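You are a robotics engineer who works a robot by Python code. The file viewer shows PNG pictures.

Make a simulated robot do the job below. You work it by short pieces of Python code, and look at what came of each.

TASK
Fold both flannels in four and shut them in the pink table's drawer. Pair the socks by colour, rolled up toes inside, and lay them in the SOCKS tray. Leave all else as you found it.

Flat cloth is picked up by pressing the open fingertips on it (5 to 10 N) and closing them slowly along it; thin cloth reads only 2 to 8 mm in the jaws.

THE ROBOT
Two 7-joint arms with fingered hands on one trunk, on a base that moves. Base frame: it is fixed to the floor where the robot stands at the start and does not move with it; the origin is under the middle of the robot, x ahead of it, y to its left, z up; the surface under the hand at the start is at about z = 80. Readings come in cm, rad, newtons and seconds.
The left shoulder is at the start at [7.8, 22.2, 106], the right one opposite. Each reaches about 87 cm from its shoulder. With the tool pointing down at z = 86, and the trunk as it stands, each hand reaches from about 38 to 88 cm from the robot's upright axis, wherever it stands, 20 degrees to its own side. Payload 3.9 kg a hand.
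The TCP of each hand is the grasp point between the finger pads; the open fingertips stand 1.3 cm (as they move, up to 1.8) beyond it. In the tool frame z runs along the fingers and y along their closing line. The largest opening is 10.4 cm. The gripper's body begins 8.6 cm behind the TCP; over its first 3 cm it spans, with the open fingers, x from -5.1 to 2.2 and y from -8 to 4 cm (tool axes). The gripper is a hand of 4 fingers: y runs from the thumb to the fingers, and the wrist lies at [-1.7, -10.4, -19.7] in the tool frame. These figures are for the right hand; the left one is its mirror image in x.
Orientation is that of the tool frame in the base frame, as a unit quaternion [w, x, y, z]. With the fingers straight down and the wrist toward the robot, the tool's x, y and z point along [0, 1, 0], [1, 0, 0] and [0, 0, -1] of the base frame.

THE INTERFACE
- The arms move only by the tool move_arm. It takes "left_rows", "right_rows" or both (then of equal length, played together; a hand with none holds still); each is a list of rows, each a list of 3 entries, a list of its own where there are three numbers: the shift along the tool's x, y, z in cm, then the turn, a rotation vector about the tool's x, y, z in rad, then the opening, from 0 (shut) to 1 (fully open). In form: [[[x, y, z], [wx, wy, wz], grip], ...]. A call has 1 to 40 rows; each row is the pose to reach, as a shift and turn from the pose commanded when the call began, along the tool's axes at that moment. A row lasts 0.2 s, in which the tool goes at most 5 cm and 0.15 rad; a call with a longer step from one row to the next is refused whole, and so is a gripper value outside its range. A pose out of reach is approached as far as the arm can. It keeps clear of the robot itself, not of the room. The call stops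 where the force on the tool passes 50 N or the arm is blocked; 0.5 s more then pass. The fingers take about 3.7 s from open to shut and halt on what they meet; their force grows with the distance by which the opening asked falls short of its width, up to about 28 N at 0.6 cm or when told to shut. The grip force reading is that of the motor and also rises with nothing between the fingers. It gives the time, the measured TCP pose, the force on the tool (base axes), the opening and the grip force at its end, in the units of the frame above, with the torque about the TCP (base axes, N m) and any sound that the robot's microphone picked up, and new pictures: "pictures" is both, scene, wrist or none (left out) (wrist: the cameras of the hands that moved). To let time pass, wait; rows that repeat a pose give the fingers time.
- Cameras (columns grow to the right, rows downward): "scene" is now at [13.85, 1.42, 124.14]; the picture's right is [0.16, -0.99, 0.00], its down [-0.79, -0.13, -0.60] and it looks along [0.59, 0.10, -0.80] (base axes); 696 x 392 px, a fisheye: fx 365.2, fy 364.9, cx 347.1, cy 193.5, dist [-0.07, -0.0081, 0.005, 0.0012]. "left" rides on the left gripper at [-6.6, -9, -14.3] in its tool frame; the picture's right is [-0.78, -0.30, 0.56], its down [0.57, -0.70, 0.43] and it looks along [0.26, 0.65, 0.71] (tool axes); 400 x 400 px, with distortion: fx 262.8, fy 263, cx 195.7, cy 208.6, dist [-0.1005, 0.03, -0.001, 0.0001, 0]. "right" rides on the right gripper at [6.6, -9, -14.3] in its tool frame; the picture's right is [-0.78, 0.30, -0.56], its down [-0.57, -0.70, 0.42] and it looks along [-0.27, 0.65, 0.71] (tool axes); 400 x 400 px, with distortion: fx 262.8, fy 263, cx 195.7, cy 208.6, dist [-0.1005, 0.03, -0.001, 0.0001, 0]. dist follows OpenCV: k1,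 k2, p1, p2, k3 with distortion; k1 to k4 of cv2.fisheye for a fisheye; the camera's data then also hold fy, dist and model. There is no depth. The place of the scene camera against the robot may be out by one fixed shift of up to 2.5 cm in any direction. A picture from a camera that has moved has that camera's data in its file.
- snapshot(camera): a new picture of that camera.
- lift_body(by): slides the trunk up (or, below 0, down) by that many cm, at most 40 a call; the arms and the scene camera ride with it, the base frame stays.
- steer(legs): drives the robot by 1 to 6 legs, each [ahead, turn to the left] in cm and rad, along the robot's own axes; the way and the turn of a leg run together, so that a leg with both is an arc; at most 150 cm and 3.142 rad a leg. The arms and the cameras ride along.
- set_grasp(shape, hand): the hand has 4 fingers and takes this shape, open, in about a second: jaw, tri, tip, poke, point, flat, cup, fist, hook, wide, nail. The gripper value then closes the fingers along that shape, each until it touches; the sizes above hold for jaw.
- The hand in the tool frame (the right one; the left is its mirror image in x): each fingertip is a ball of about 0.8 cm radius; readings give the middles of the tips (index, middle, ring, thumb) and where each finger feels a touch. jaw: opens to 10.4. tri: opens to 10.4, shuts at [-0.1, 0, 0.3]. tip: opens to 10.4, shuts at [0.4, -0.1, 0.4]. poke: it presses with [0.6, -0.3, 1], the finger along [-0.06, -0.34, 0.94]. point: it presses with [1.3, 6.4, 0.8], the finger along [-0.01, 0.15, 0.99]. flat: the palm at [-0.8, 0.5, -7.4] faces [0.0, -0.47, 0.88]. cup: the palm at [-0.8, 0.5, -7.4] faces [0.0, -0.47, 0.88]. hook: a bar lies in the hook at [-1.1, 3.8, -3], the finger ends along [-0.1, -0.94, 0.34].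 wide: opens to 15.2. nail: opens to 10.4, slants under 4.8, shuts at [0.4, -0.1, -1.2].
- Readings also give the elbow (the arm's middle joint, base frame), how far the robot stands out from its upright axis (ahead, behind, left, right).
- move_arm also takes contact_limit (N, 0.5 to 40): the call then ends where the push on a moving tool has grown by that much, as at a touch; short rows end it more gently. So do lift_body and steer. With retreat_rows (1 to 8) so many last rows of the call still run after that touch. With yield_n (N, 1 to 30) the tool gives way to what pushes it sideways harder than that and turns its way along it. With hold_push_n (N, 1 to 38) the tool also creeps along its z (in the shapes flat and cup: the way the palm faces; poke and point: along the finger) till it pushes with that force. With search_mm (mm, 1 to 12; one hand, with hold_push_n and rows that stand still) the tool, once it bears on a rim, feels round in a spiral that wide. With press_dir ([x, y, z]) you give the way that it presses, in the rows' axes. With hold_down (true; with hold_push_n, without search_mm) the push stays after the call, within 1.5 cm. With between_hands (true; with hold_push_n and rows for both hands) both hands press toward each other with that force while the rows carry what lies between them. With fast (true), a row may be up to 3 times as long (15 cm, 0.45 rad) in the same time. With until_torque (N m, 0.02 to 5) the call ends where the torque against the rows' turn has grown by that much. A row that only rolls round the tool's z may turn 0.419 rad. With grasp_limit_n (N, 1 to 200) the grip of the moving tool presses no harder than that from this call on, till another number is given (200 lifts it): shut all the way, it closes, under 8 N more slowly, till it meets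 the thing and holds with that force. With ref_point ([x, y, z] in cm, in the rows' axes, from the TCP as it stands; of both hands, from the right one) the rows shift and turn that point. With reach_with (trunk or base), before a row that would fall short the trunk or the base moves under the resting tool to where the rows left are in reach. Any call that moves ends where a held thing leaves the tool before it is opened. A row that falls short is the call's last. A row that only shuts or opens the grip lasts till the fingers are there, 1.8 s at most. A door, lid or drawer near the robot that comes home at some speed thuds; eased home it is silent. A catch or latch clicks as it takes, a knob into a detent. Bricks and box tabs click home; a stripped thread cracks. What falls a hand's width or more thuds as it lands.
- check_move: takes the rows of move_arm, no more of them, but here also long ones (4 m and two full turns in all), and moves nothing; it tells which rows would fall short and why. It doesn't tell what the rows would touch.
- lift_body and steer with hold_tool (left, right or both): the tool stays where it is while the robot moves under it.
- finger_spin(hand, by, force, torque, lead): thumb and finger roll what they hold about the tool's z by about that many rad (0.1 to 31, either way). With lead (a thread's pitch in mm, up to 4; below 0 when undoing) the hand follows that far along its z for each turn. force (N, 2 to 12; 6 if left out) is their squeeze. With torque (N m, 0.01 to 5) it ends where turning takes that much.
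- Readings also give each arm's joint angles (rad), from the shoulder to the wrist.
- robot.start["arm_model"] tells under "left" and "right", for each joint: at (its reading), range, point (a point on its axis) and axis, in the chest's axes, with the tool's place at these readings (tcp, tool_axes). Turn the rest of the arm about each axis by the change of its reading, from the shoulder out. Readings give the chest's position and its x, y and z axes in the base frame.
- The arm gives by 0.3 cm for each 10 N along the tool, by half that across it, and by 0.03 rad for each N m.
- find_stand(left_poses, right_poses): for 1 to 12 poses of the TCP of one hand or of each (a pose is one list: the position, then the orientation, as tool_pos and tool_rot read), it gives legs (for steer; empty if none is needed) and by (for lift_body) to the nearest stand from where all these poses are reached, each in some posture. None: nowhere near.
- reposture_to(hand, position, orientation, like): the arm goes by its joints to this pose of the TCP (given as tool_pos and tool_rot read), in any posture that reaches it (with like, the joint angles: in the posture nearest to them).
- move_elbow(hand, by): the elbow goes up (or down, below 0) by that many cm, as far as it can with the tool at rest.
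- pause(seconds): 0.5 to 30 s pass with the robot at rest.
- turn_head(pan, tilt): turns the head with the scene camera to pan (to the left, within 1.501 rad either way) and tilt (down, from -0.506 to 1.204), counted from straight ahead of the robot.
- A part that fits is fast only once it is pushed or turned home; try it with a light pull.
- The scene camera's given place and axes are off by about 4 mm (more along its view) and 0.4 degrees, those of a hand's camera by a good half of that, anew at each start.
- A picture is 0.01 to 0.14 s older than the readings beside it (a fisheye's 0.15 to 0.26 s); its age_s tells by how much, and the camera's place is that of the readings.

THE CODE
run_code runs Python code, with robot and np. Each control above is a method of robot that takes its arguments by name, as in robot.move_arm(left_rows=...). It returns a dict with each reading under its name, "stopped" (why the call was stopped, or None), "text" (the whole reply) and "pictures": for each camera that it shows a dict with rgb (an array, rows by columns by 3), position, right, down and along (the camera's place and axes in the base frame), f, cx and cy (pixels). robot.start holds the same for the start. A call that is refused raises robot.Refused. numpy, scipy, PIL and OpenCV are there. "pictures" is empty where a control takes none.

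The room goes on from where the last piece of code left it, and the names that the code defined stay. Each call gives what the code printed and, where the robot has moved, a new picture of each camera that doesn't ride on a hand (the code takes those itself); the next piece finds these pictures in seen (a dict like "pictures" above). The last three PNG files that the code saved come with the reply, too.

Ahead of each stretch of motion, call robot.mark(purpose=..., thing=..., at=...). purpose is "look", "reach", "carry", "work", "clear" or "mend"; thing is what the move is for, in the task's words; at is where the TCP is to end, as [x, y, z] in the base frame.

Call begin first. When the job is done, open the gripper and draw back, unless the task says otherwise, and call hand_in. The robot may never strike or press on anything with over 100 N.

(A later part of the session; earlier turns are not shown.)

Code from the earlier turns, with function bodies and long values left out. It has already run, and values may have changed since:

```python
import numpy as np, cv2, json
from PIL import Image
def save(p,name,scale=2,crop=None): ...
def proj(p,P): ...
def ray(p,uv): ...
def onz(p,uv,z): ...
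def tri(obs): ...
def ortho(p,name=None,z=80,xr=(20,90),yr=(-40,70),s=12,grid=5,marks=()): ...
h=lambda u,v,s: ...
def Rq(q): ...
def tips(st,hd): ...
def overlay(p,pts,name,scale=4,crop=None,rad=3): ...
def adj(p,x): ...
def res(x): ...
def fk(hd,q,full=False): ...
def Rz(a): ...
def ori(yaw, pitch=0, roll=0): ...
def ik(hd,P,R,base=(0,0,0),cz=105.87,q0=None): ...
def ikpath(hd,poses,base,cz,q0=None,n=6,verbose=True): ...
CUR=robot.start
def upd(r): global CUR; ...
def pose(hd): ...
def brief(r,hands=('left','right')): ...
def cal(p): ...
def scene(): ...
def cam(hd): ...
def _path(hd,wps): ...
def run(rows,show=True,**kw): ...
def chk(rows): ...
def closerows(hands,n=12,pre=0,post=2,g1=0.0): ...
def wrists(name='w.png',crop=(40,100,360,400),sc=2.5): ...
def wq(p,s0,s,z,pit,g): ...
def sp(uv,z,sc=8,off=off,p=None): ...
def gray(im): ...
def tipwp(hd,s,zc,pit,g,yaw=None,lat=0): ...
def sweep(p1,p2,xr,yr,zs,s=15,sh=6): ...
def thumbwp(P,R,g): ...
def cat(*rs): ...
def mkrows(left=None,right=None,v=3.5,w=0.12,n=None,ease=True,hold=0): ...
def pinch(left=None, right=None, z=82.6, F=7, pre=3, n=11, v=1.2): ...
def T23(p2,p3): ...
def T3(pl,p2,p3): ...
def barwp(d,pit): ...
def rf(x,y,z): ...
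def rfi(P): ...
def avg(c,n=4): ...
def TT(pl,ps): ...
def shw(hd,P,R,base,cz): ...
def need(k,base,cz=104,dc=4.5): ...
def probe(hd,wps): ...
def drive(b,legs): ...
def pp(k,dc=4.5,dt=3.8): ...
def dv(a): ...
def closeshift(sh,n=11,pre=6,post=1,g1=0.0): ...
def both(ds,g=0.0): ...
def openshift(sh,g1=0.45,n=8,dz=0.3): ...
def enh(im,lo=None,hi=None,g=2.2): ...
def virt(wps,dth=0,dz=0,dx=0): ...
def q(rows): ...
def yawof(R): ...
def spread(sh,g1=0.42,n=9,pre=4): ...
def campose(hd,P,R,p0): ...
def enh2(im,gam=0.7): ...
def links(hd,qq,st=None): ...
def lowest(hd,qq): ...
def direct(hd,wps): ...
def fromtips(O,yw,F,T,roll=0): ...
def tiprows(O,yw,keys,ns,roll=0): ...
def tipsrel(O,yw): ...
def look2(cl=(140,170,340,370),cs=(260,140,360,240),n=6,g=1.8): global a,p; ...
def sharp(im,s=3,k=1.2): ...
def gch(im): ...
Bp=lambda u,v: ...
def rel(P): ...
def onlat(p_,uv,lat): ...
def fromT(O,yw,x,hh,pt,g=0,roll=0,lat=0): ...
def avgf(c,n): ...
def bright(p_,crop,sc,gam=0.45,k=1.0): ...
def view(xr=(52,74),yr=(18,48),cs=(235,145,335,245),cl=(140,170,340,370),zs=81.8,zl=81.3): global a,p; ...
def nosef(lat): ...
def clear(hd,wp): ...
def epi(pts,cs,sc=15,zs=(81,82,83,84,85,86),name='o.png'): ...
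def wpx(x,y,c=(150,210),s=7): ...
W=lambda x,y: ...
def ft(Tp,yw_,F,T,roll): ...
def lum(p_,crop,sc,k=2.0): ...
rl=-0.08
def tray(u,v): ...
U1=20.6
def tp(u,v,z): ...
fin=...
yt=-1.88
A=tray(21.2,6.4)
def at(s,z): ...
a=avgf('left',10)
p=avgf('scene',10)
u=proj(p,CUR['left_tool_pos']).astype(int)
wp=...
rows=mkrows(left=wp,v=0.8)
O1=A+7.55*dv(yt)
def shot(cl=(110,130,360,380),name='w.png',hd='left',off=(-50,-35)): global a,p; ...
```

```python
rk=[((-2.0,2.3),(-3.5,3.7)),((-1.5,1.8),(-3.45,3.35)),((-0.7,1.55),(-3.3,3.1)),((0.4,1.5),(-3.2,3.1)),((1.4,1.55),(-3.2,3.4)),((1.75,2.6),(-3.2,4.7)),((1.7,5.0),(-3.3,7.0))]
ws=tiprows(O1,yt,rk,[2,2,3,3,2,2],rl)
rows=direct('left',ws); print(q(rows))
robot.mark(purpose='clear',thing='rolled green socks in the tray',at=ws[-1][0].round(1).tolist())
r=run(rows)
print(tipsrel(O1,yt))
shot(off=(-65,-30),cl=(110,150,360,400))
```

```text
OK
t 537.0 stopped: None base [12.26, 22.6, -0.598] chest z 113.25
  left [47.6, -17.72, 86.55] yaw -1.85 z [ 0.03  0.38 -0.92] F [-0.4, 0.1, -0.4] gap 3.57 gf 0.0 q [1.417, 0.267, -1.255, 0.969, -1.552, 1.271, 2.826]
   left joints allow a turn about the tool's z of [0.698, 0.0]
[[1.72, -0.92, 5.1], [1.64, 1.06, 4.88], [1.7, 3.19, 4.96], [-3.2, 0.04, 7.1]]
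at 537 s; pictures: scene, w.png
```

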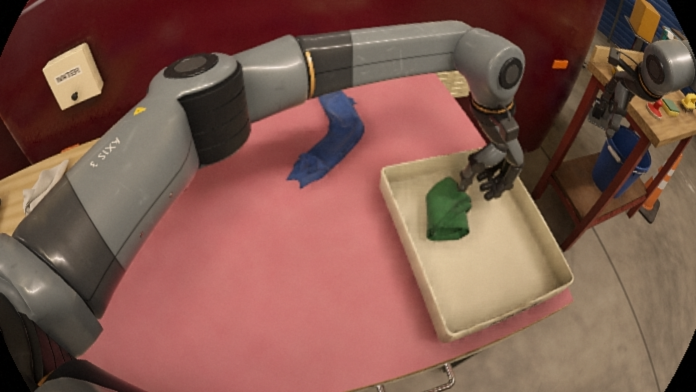

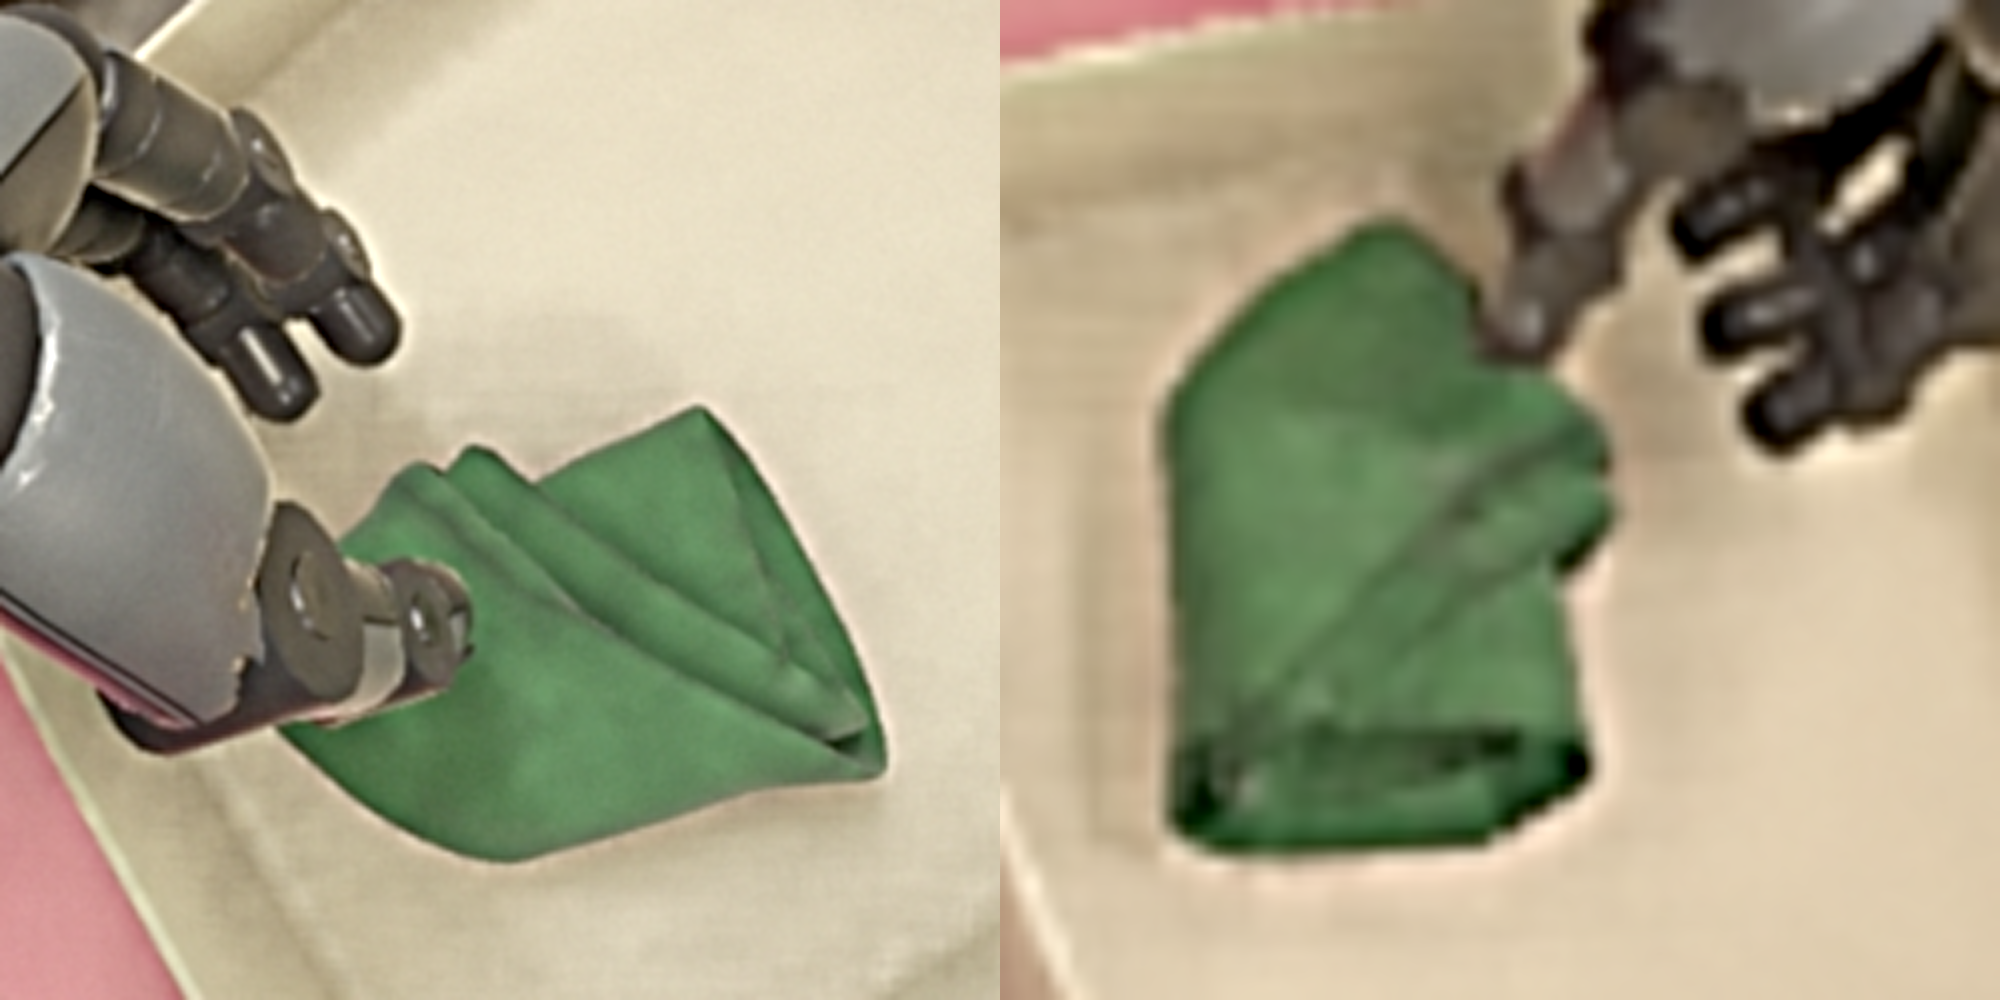

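```python
Ot=np.array([64.85,8.05]); ywt=-1.14
c=Ot+5.5*dv(ywt)
wp=[((48.5,-16.5,92),ori(-1.82,-0.3,rl),0.38),((57,-7,95),ori(-1.5,-0.12,rl),0.42),((*(c+[-1.2,-1.0]),91),ori(-1.18,0,rl),0.42),((*c,87.5),ori(ywt,0,rl),0.42)]
print(clear('left',wp)); rows=mkrows(left=wp,v=3.0,w=0.1); print(len(rows['left_rows']),q(rows))
robot.mark(purpose='reach',thing='toes of the blue socks',at=[*c.round(1),81.8])
r=run(rows)
a=avgf('left',12); p=avgf('scene',12)
u=proj(a,[*c,81.5]).astype(int); u2=proj(p,[*c,81.5]).astype(int); print(u,u2)
Image.fromarray(np.hstack([bright(a,(u[0]-80,u[1]-80,u[0]+80,u[1]+80),6.25,0.6),bright(p,(u2[0]-30,u2[1]-35,u2[0]+32,u2[1]+28),16,0.55)[:1000]])).save('w.png')
i1=ortho(p,None,z=81.3,xr=(58,78),yr=(-8,14),s=36,marks=tips(CUR,'left')); i2=ortho(a,None,z=81.3,xr=(58,78),yr=(-8,14),s=36,marks=tips(CUR,'left'))
Image.fromarray(enh(np.hstack([i1,i2]),g=2.2)).save('o.png')
```

```text
[ 48.5 -16.5  92. ] [ 1.43  0.43 -1.19  1.17 -1.54  1.27  2.94] 0.01 0.0 margin 0.06 low 28.9 elbow z 112.4
[57 -7 95] [ 1.93  0.98 -2.    1.66 -0.92  0.62  2.97] 0.0 0.0 margin 0.03 low 30.6 elbow z 127.7
[65.9  2.1 91. ] [ 2.03  1.23 -2.37  1.81 -0.88  0.28  2.97] 0.0 0.0 margin 0.03 low 25.3 elbow z 128.9
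[67.1  3.1 87.5] [ 1.96  1.2  -2.39  1.79 -0.88  0.21  2.97] 0.01 0.0 margin 0.03 low 21.8 elbow z 127.4
21.8
17 OK
t 540.9 stopped: None base [12.26, 22.6, -0.598] chest z 113.3
  left [67.2, 3.09, 87.49] yaw -1.14 z [-0.07 -0.03 -1.  ] F [-0.5, 0.1, -0.1] gap 4.2 gf 0.0 q [1.92, 1.21, -2.332, 1.766, -0.946, 0.237, 3.016]
   left joints allow a turn about the tool's z of [6.109, 0.0]
[232 283] [311 163]
at 541 s; pictures: scene, w.png, o.png
```

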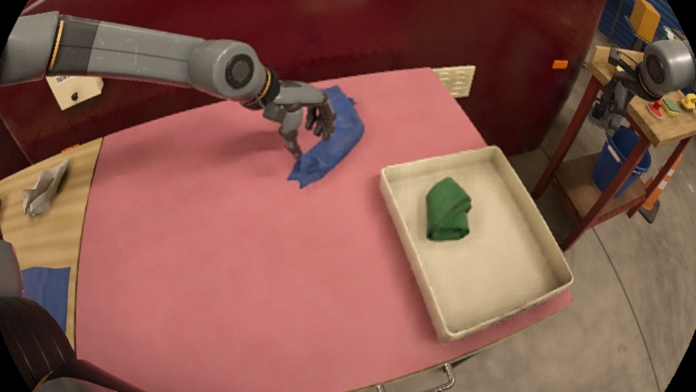

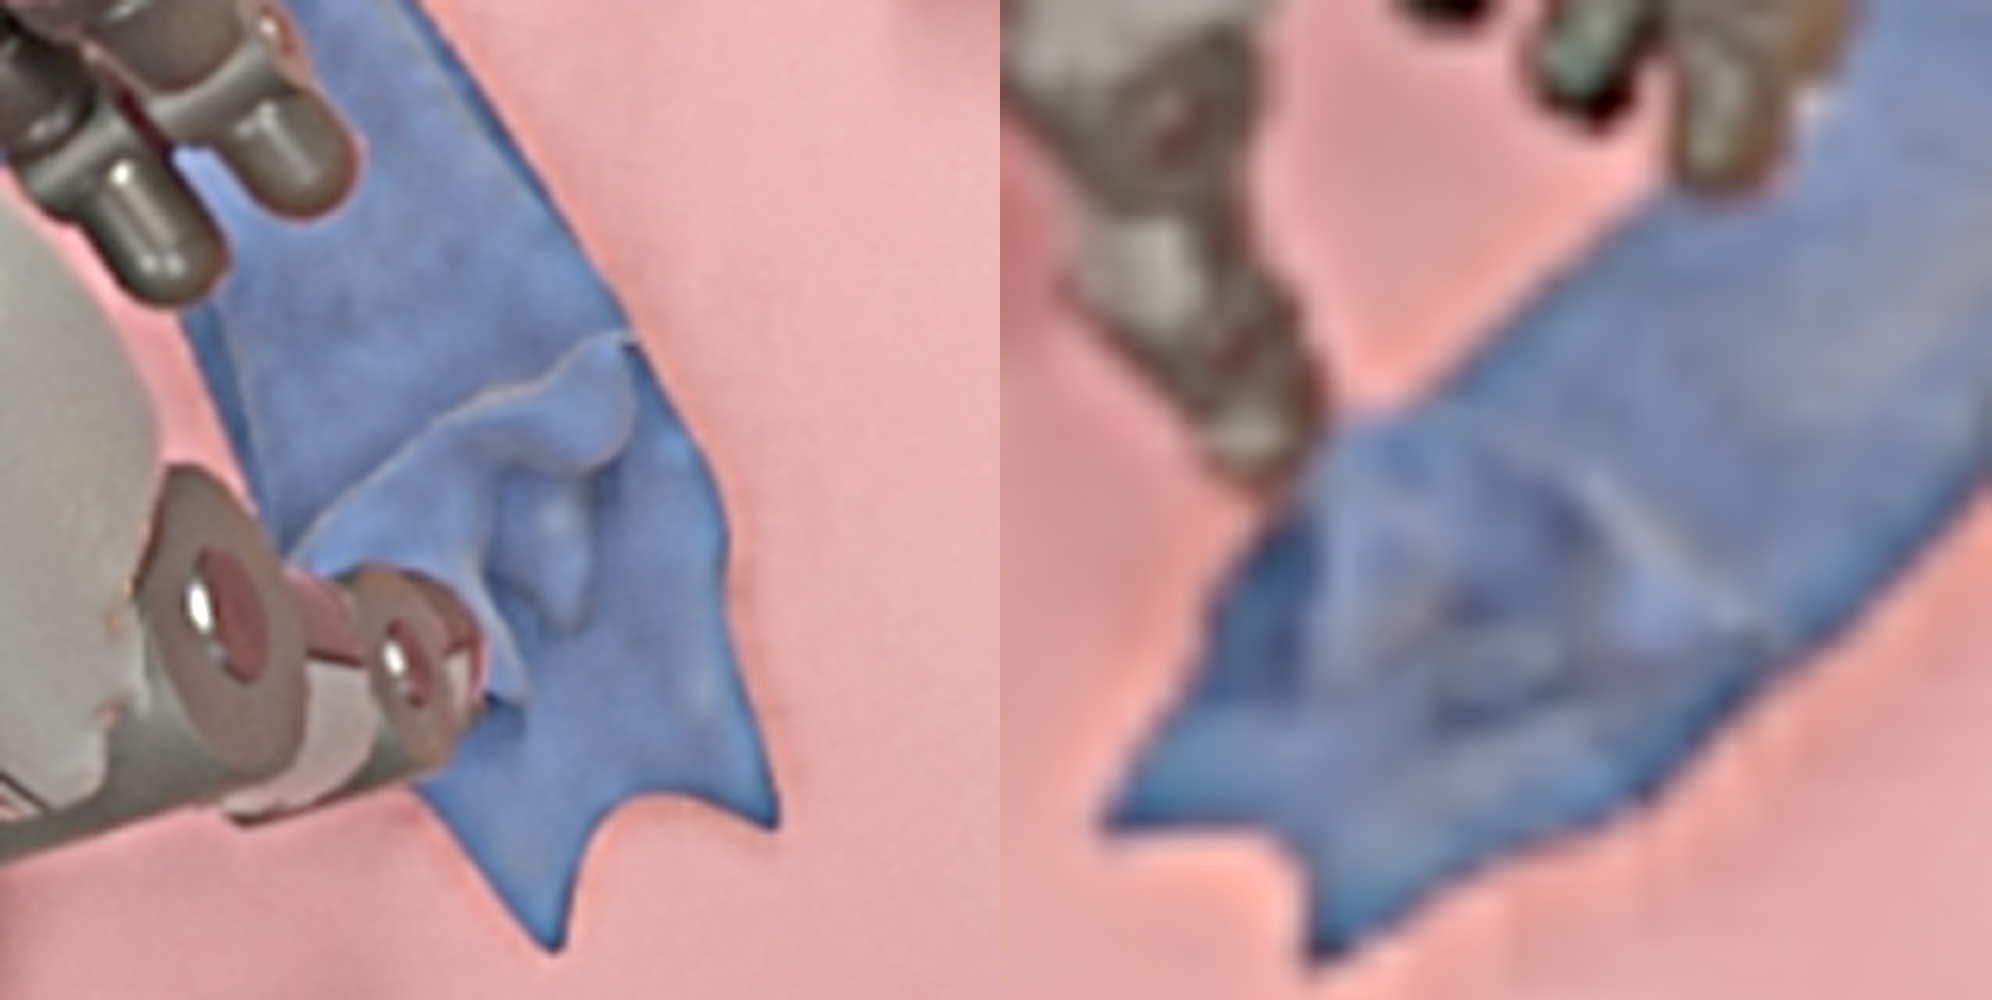

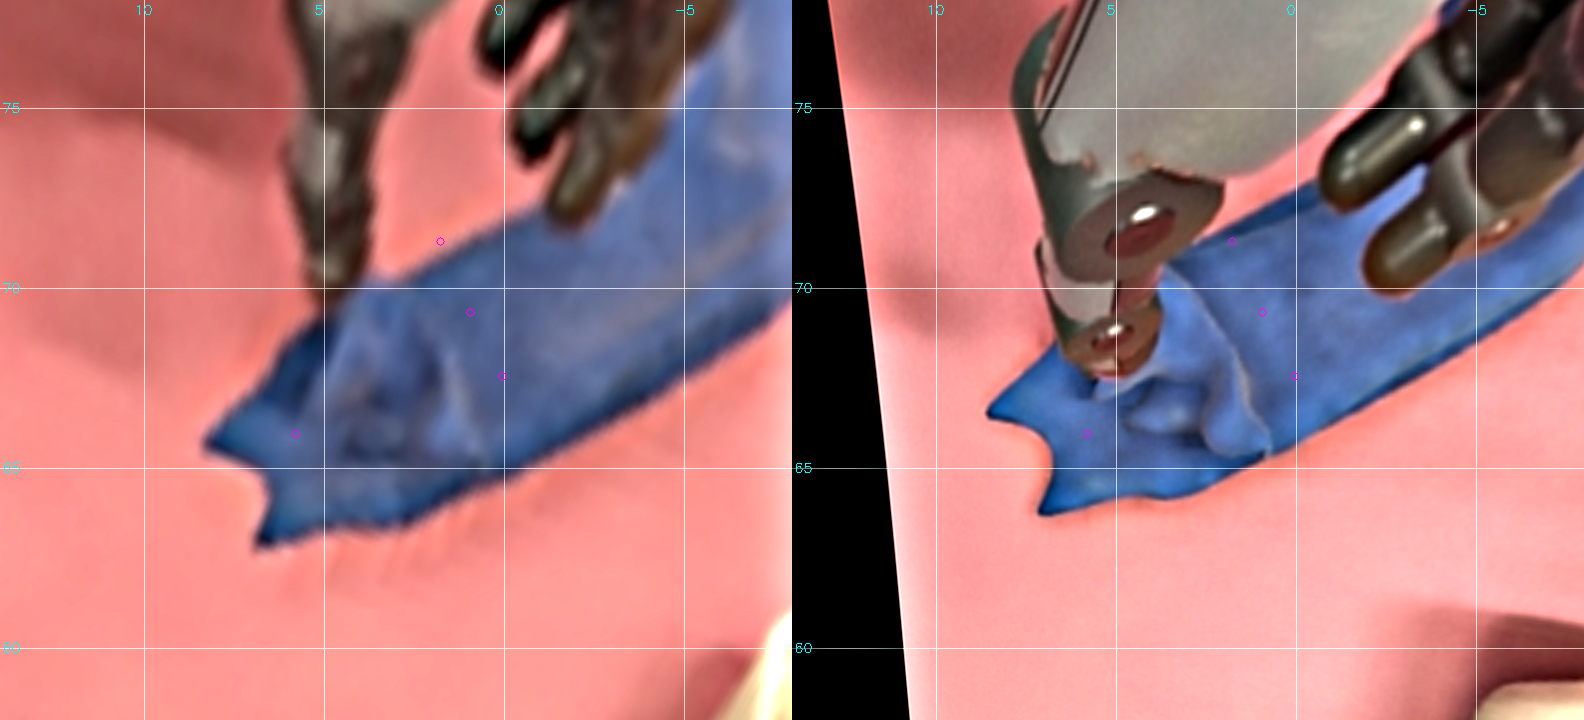

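```python
c2=np.array([66.95,2.95]); ywt=-1.17; Rt=ori(ywt,0.0,rl)
r=run(mkrows(left=[((*c2,83.0),Rt,0.42)],v=1.6),show=False)
r=run(direct('left',[((*c2,z),Rt,0.42) for z in np.arange(82.7,80.9,-0.3)]),contact_limit=3)
print((tips(CUR,'left')-[0,0,80.2]).round(2))
shot(cl=(130,150,310,330),off=(-50,-50))
```

```text
t 544.2 stopped: stopped in row 6 (left hand): the force on the tool changed by as much as was asked; the commanded pose now lies on the row's line, as far along as the tool got base [12.26, 22.6, -0.598] chest z 113.3
  left [66.94, 2.9, 81.78] yaw -1.17 z [-0.08 -0.04 -1.  ] F [-0.3, 0.4, 2.2] gap 4.2 gf 0.1 q [1.735, 1.15, -2.265, 1.703, -0.925, 0.147, 2.92]
   left joints allow a turn about the tool's z of [5.934, 0.0]
   stopped in row 6 (left hand) the force on the tool changed by as much as was asked; the commanded pose now lies on the row's line, as far along as the tool got
[[67.2  -0.14  1.27]
 [68.99  0.68  1.17]
 [71.    1.48  1.3 ]
 [65.78  5.64  1.31]]
at 544 s; pictures: scene, w.png
```

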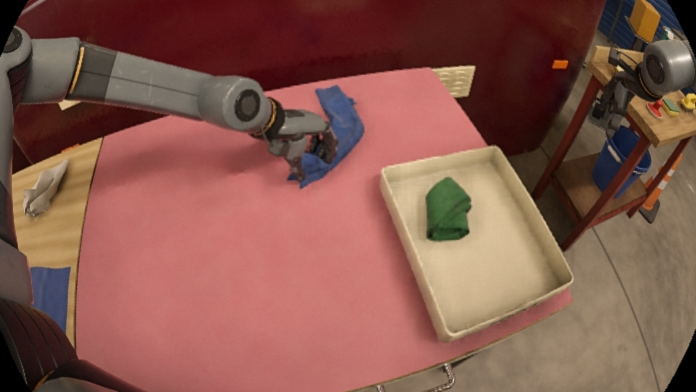

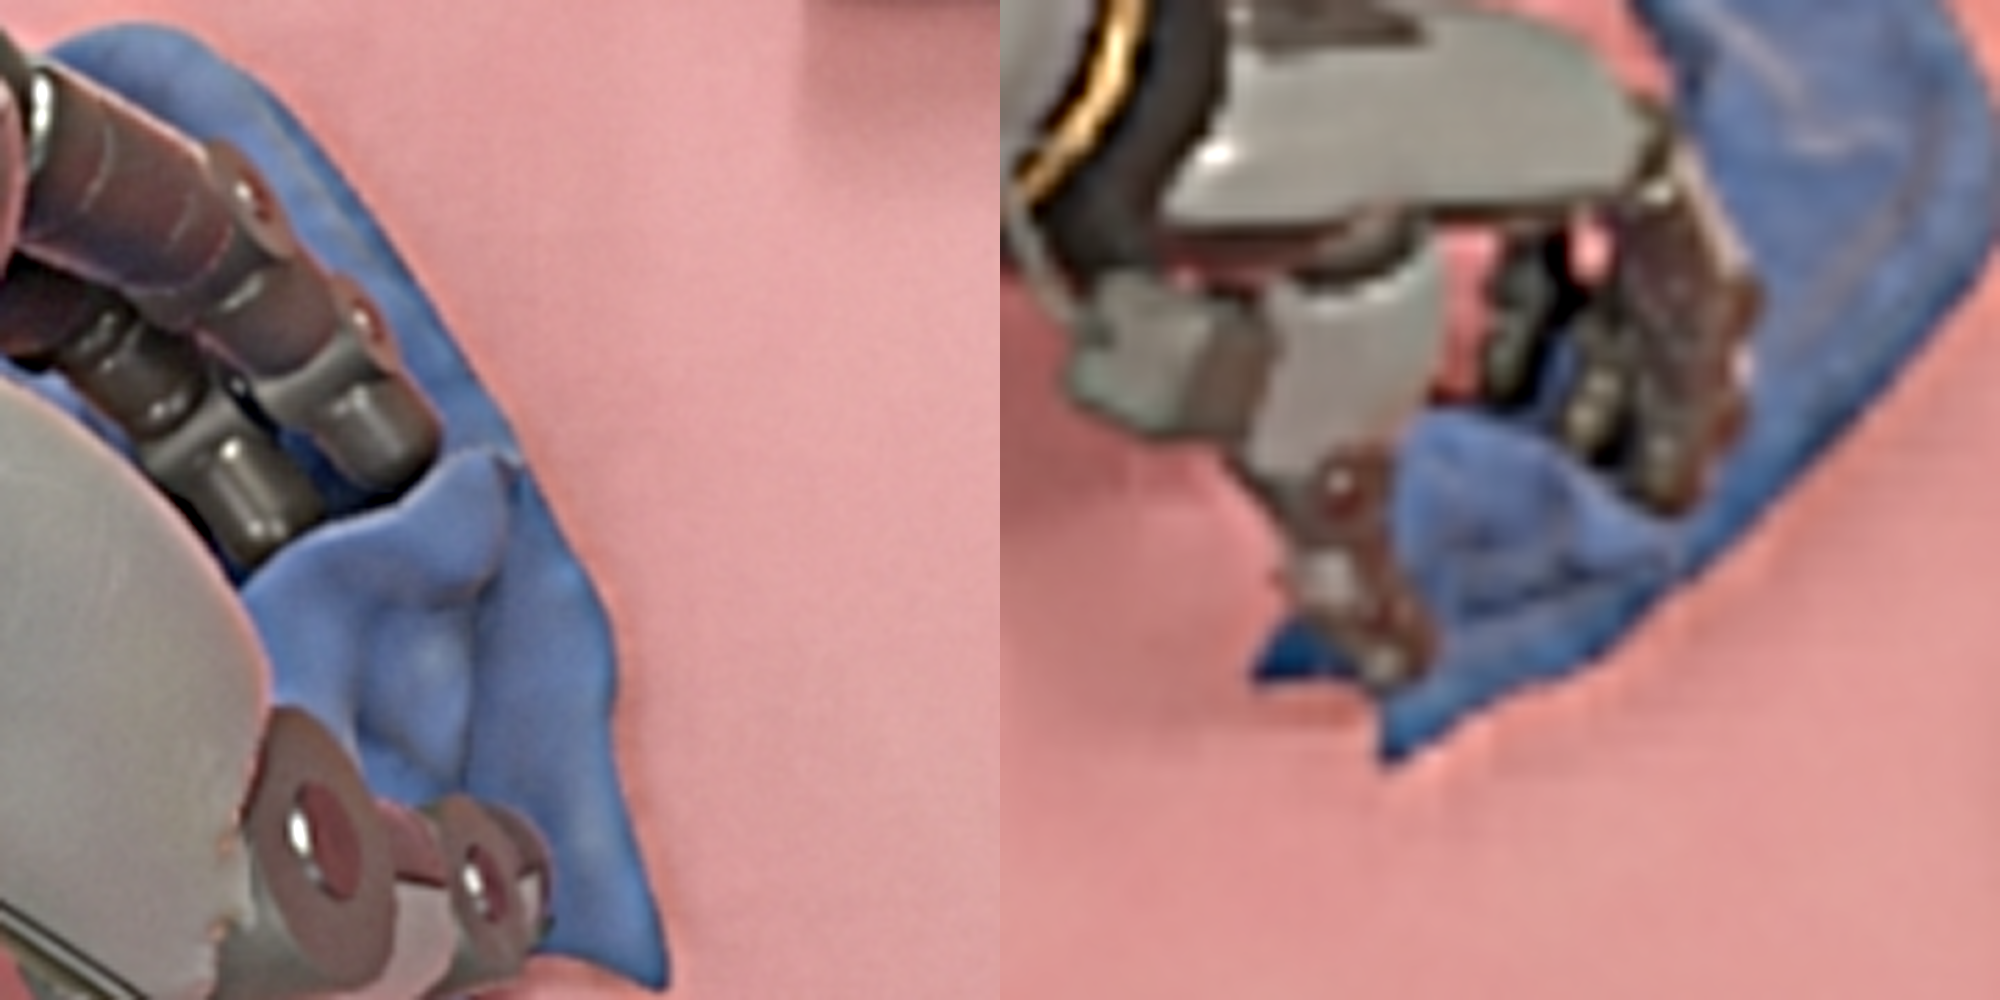

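```python
rv=[-0.065,0,0]
rows={'left_rows':[[[0,0,0.1],[rv[0]/2,0,0],0.42]]+[[[0,0,0.2],rv,0.42]]*5+[[[0,0,0.2],rv,round(0.42*(1-(i+1)/11),3)] for i in range(11)]+[[[0,0,0.2],rv,0.0]]*2}
r=run(rows,hold_push_n=7,grasp_limit_n=14)
print((tips(CUR,'left')-[0,0,80.2]).round(2))
shot(cl=(130,150,310,330),off=(-50,-50))
```

```text
t 549.7 stopped: None base [12.26, 22.6, -0.598] chest z 113.32
  left [66.95, 2.71, 81.43] yaw -1.17 z [-0.05 -0.1  -0.99] F [0.0, -1.1, 7.3] gap 1.08 gf 13.6 q [1.7, 1.171, -2.257, 1.728, -0.944, 0.056, 2.906]
   left_mean force [-0.18, -0.41, 6.55]
   right_mean force [-0.17, 0.1, 0.13]
   left joints allow a turn about the tool's z of [0.0, 0.0]
[[66.56  1.46  1.07]
 [68.37  1.92  1.03]
 [70.06  3.06  1.01]
 [66.85  3.21  1.22]]
at 550 s; pictures: scene, w.png
```

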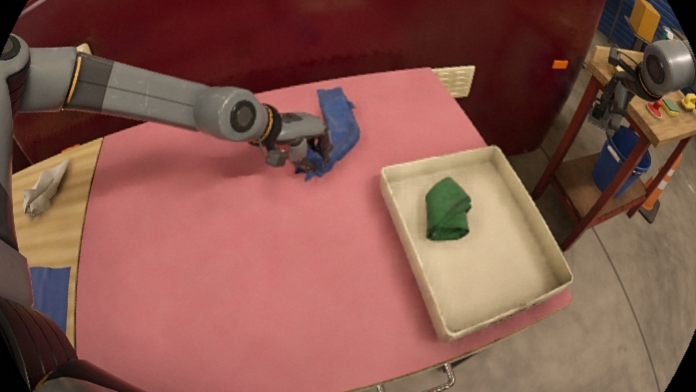

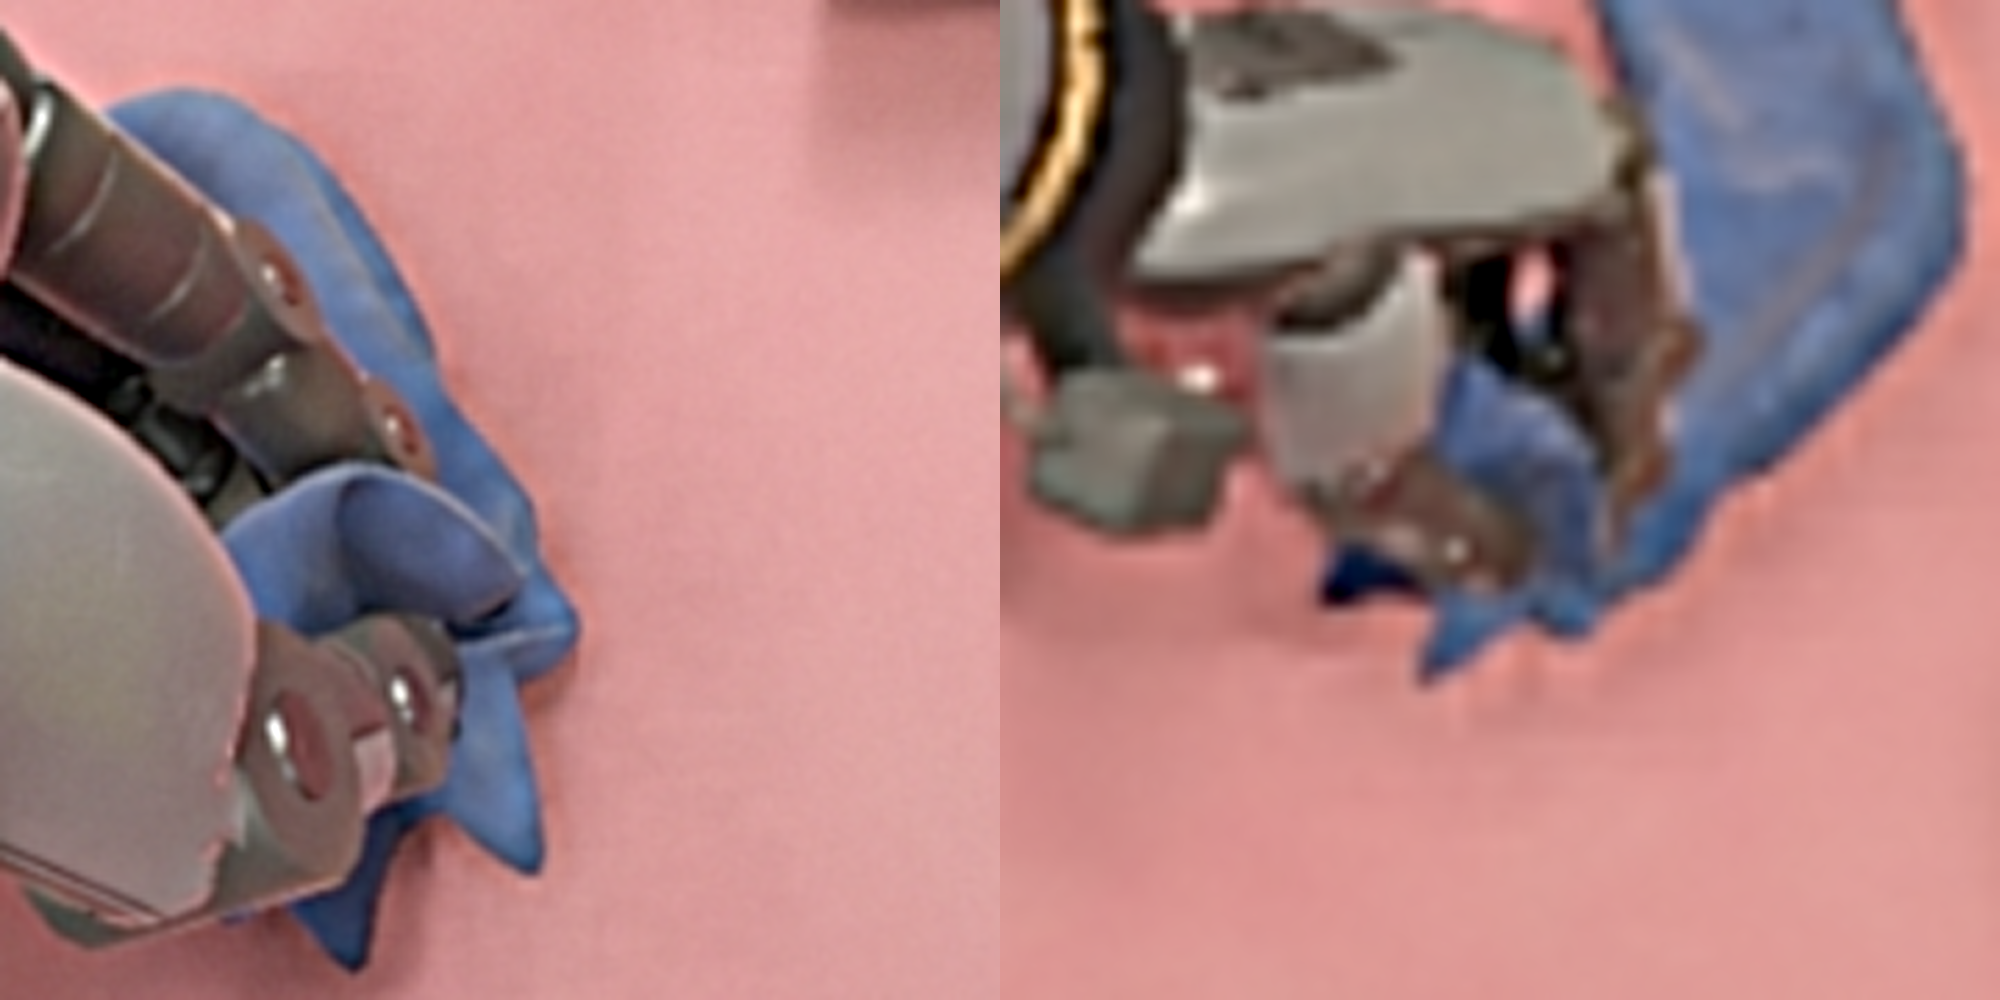

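```python
S_old=np.array([24.95,42.4]); S_new=np.array([31.2,36.6]); DY=-0.206
def TX(x,y,z): return np.array([*(S_new+Rz(DY)[:2,:2]@(np.array([x,y])-S_old)),z])
wp=[((67.8,2.0,87),ori(-1.3,0.03,-0.04),0),((68.5,4,96),ori(-1.5,0,0),0),((67.5,16,105.5),ori(-1.8,0,0),0),(TX(60.5,47,108.8),ori(-1.9+DY,0,0),0)]
print(clear('left',wp)); rows=mkrows(left=wp,v=2.2,w=0.09); print(len(rows['left_rows']),q(rows))
lay=[(TX(56,45.2,106),-1.9),(TX(57.3,41.8,104),-1.9),(TX(58.8,38,101.3),-1.9),(TX(60.2,34.4,97.8),-1.9),(TX(60,27.5,96.5),-1.62),(TX(61.3,23.8,93.2),-1.15),(TX(64.3,21,89.3),-0.72),(TX(68.3,18.6,85.6),-0.55)]
lw=[(P,ori(y+DY),0) for P,y in lay]+[(TX(64.55,22.25,82.65),ori(-0.82+DY,0.58),0)]
print(clear('left',wp+lw)); print(q(direct('left',wp+lw)))
```

```text
[67.8  2.  87. ] [ 1.73  1.25 -2.12  1.72 -0.92  0.3   2.75] 0.02 0.0 margin 0.25 low 20.3 elbow z 123.5
[68.5  4.  96. ] [ 1.8   1.39 -1.98  1.72 -0.83  0.62  2.49] 0.0 0.0 margin 0.51 low 28.9 elbow z 125.2
[ 67.5  16.  105.5] [ 1.86  1.76 -1.88  1.78 -0.69  1.09  2.06] 0.0 0.0 margin 0.69 low 37.1 elbow z 125.1
[ 66.9  33.8 108.8] [ 1.87  2.09 -1.85  1.68 -0.69  1.62  1.57] 0.0 0.0 margin 0.39 low 39.8 elbow z 122.7
20.3
27 OK
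[67.8  2.  87. ] [ 1.73  1.25 -2.12  1.72 -0.92  0.3   2.75] 0.02 0.0 margin 0.25 low 20.3 elbow z 123.5
[68.5  4.  96. ] [ 1.8   1.39 -1.98  1.72 -0.83  0.62  2.49] 0.0 0.0 margin 0.51 low 28.9 elbow z 125.2
[ 67.5  16.  105.5] [ 1.86  1.76 -1.88  1.78 -0.69  1.09  2.06] 0.0 0.0 margin 0.69 low 37.1 elbow z 125.1
[ 66.9  33.8 108.8] [ 1.87  2.09 -1.85  1.68 -0.69  1.62  1.57] 0.0 0.0 margin 0.39 low 39.8 elbow z 122.7
[ 62.2  33.  106. ] [ 1.85  2.22 -1.87  1.9  -0.73  1.53  1.62] 0.01 0.0 margin 0.35 low 37.0 elbow z 121.5
[ 62.7  29.4 104. ] [ 1.84  2.12 -1.91  1.92 -0.72  1.41  1.64] 0.01 0.0 margin 0.44 low 35.0 elbow z 122.2
[ 63.4  25.4 101.3] [ 1.81  2.   -1.96  1.91 -0.69  1.27  1.65] 0.01 0.0 margin 0.57 low 32.3 elbow z 123.1
[64.1 21.6 97.8] [ 1.77  1.86 -2.    1.89 -0.66  1.13  1.63] 0.01 0.0 margin 0.56 low 28.8 elbow z 123.6
[62.5 14.8 96.5] [ 1.79  1.77 -2.01  1.99 -0.75  0.82  2.03] 0.0 0.0 margin 0.52 low 28.0 elbow z 124.1
[63.  11.  93.2] [ 1.88  1.67 -2.11  2.05 -1.17  0.52  2.84] 0.0 0.0 margin 0.17 low 27.7 elbow z 125.1
[65.3  7.6 89.3] [ 2.07  1.34 -2.54  1.88 -0.87  0.19  2.97] 2.47 0.16 margin 0.03 low 22.7 elbow z 128.7
[68.8  4.4 85.6] [ 1.95  1.13 -2.54  1.73 -0.63  0.05  2.97] 2.87 0.195 margin 0.03 low 18.1 elbow z 127.1
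[65.8  8.8 82.6] [ 1.4   1.47 -2.24  2.03 -1.11 -0.69  2.7 ] 0.0 0.0 margin 0.3 low 6.3 elbow z 118.7
6.3
OK
at 550 s; pictures: scene
```

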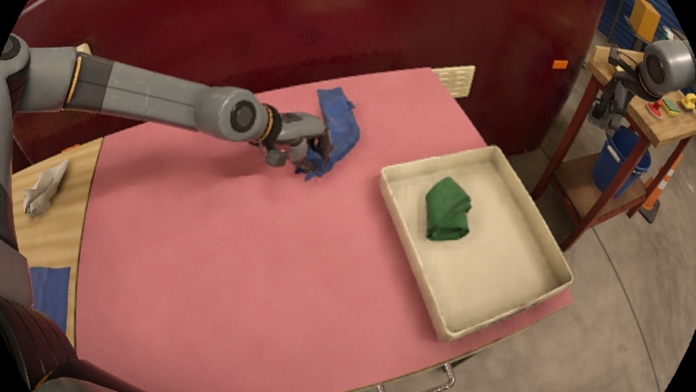

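```python
robot.mark(purpose='work',thing='blue socks: hang them by the toes for the first turn',at=wp[-1][0].round(1).tolist())
r=run(rows)
a=avgf('left',10); p=avgf('scene',10)
u=proj(p,CUR['left_tool_pos']).astype(int); print(u,CUR['left_elbow'])
Image.fromarray(np.hstack([bright(a,(100,130,370,400),1000/270,0.6)[:1000],bright(p,(max(0,u[0]-60),max(0,u[1]-20),max(0,u[0]-60)+200,max(0,u[1]-20)+200),5,0.6)])).save('w.png')
```

```text
t 555.7 stopped: None base [12.26, 22.6, -0.598] chest z 113.31
  left [66.95, 33.83, 108.47] yaw -2.10 z [-0.  0. -1.] F [-0.5, 0.0, -0.4] gap 0.57 gf 13.9 q [1.813, 2.073, -1.817, 1.682, -0.675, 1.602, 1.569]
   left joints allow a turn about the tool's z of [0.873, -1.396]
[ 85 109] [45.09, 60.39, 122.9]
at 557 s; pictures: scene, w.png
```

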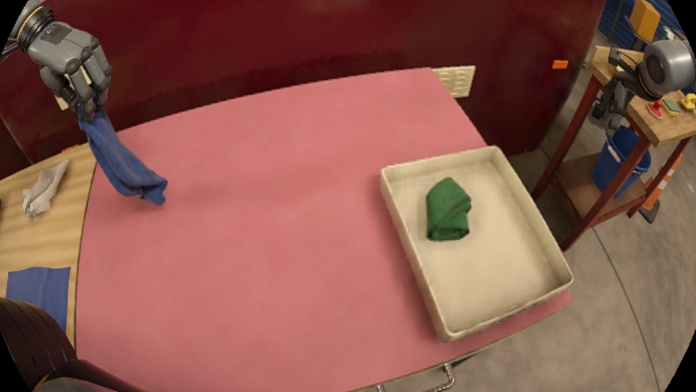

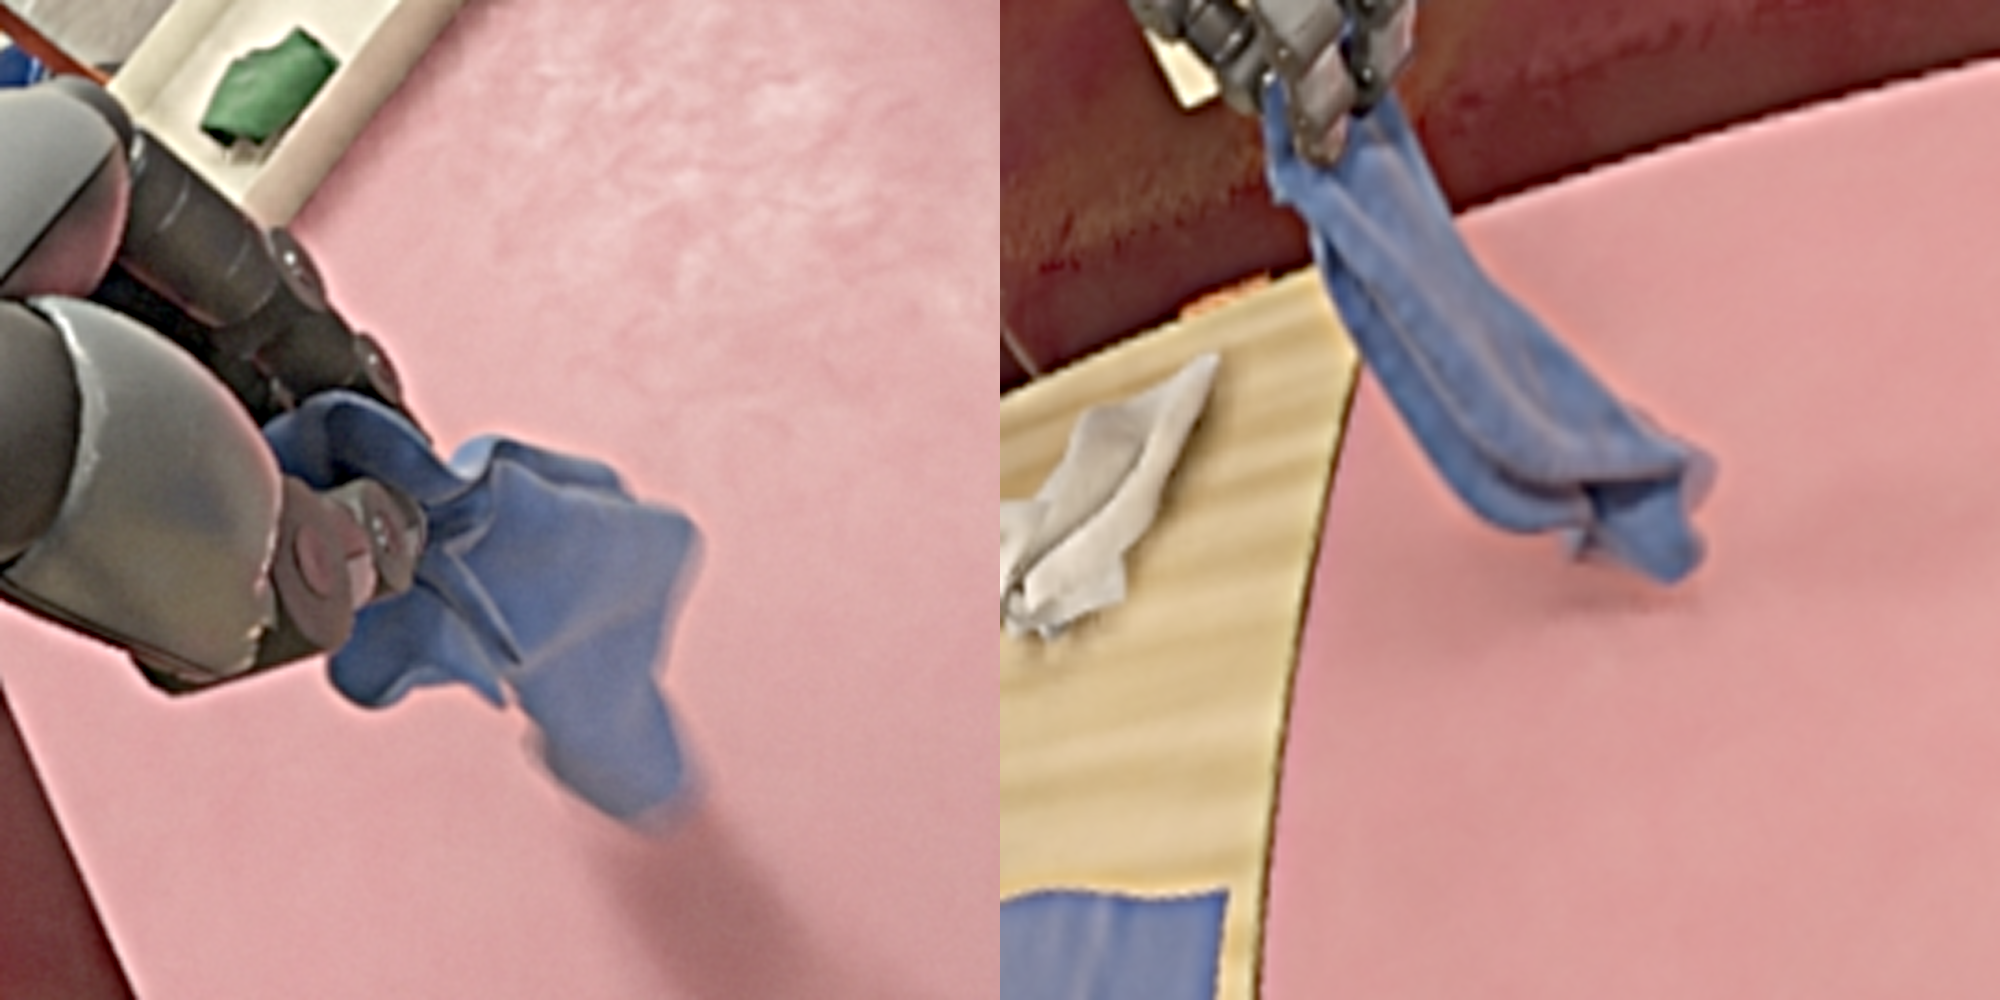

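```python
a=avgf('left',12); p=avgf('scene',12)
Image.fromarray(np.hstack([bright(a,(190,240,310,360),1000/120,0.6)[:1000],bright(p,(105,150,175,220),1000/70,0.55)[:1000]])).save('w.png')
print(robot.snapshot(camera='scene')['t'] if 't' in robot.snapshot(camera='scene') else '')
```

```text
at 558 s; pictures: w.png
```

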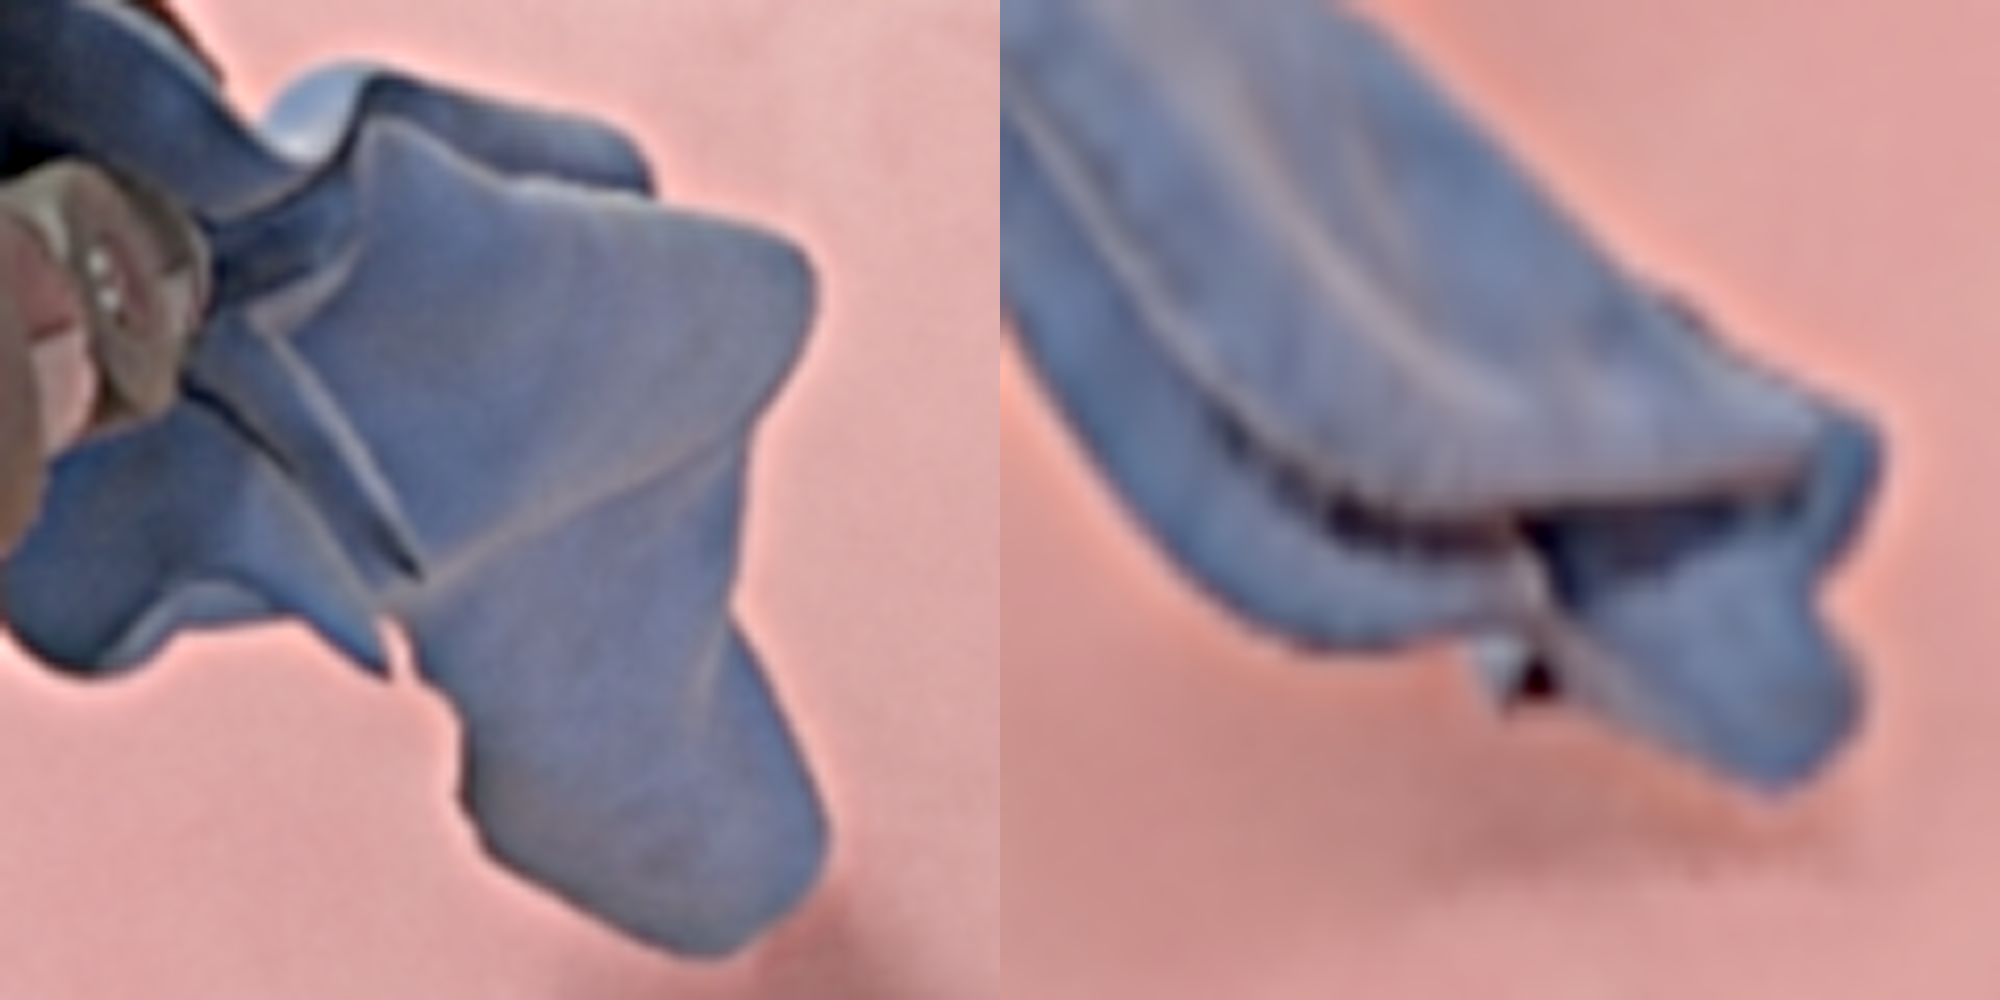

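```python
print(tri([(a,(276.4,354)),(p,(159.6,205.3))]),tri([(a,(246.4,338.4)),(p,(165.9,180.1))]),tri([(a,(287.8,273.6)),(p,(128,195.5))]))
print(tri([(a,(278.5,313)),(p,(140.5,199))]))
im=Image.fromarray(bright(p,(70,90,190,220),8,0.55)); im.save('w.png')
epi({'c1':(276.4,354),'c2':(246.4,338.4),'heel':(287.8,273.6),'uh':(268,260)},np.array([105,150,175,220]),14,zs=(81,83,85,87,89,91,93,95,97))
```

```text
(array([74.1 , 33.48, 78.04]), [0.61, 0.61]) (array([74.21, 29.87, 83.44]), [0.24, 0.24]) (array([63.73, 33.85, 93.3 ]), [0.07, 0.07])
(array([68.02, 33.7 , 87.73]), [0.48, 0.48])
c1 red [[73.9, 33.8], [73.6, 34.3], [73.2, 34.8], [72.8, 35.4], [72.4, 35.9], [72.0, 36.4], [71.6, 37.0], [71.2, 37.5], [70.8, 38.0]]
c2 yellow [[74.9, 28.7], [74.5, 29.5], [74.0, 30.3], [73.6, 31.0], [73.2, 31.8], [72.7, 32.6], [72.3, 33.4], [71.9, 34.1], [71.4, 34.9]]
heel cyan [[62.8, 29.3], [62.9, 30.1], [63.1, 30.8], [63.2, 31.6], [63.4, 32.3], [63.5, 33.1], [63.7, 33.8], [63.8, 34.5], [64.0, 35.3]]
uh magenta [[62.4, 25.3], [62.5, 26.2], [62.7, 27.1], [62.9, 28.1], [63.0, 29.0], [63.2, 29.9], [63.4, 30.9], [63.5, 31.8], [63.7, 32.8]]
at 558 s; pictures: w.png, o.png
```

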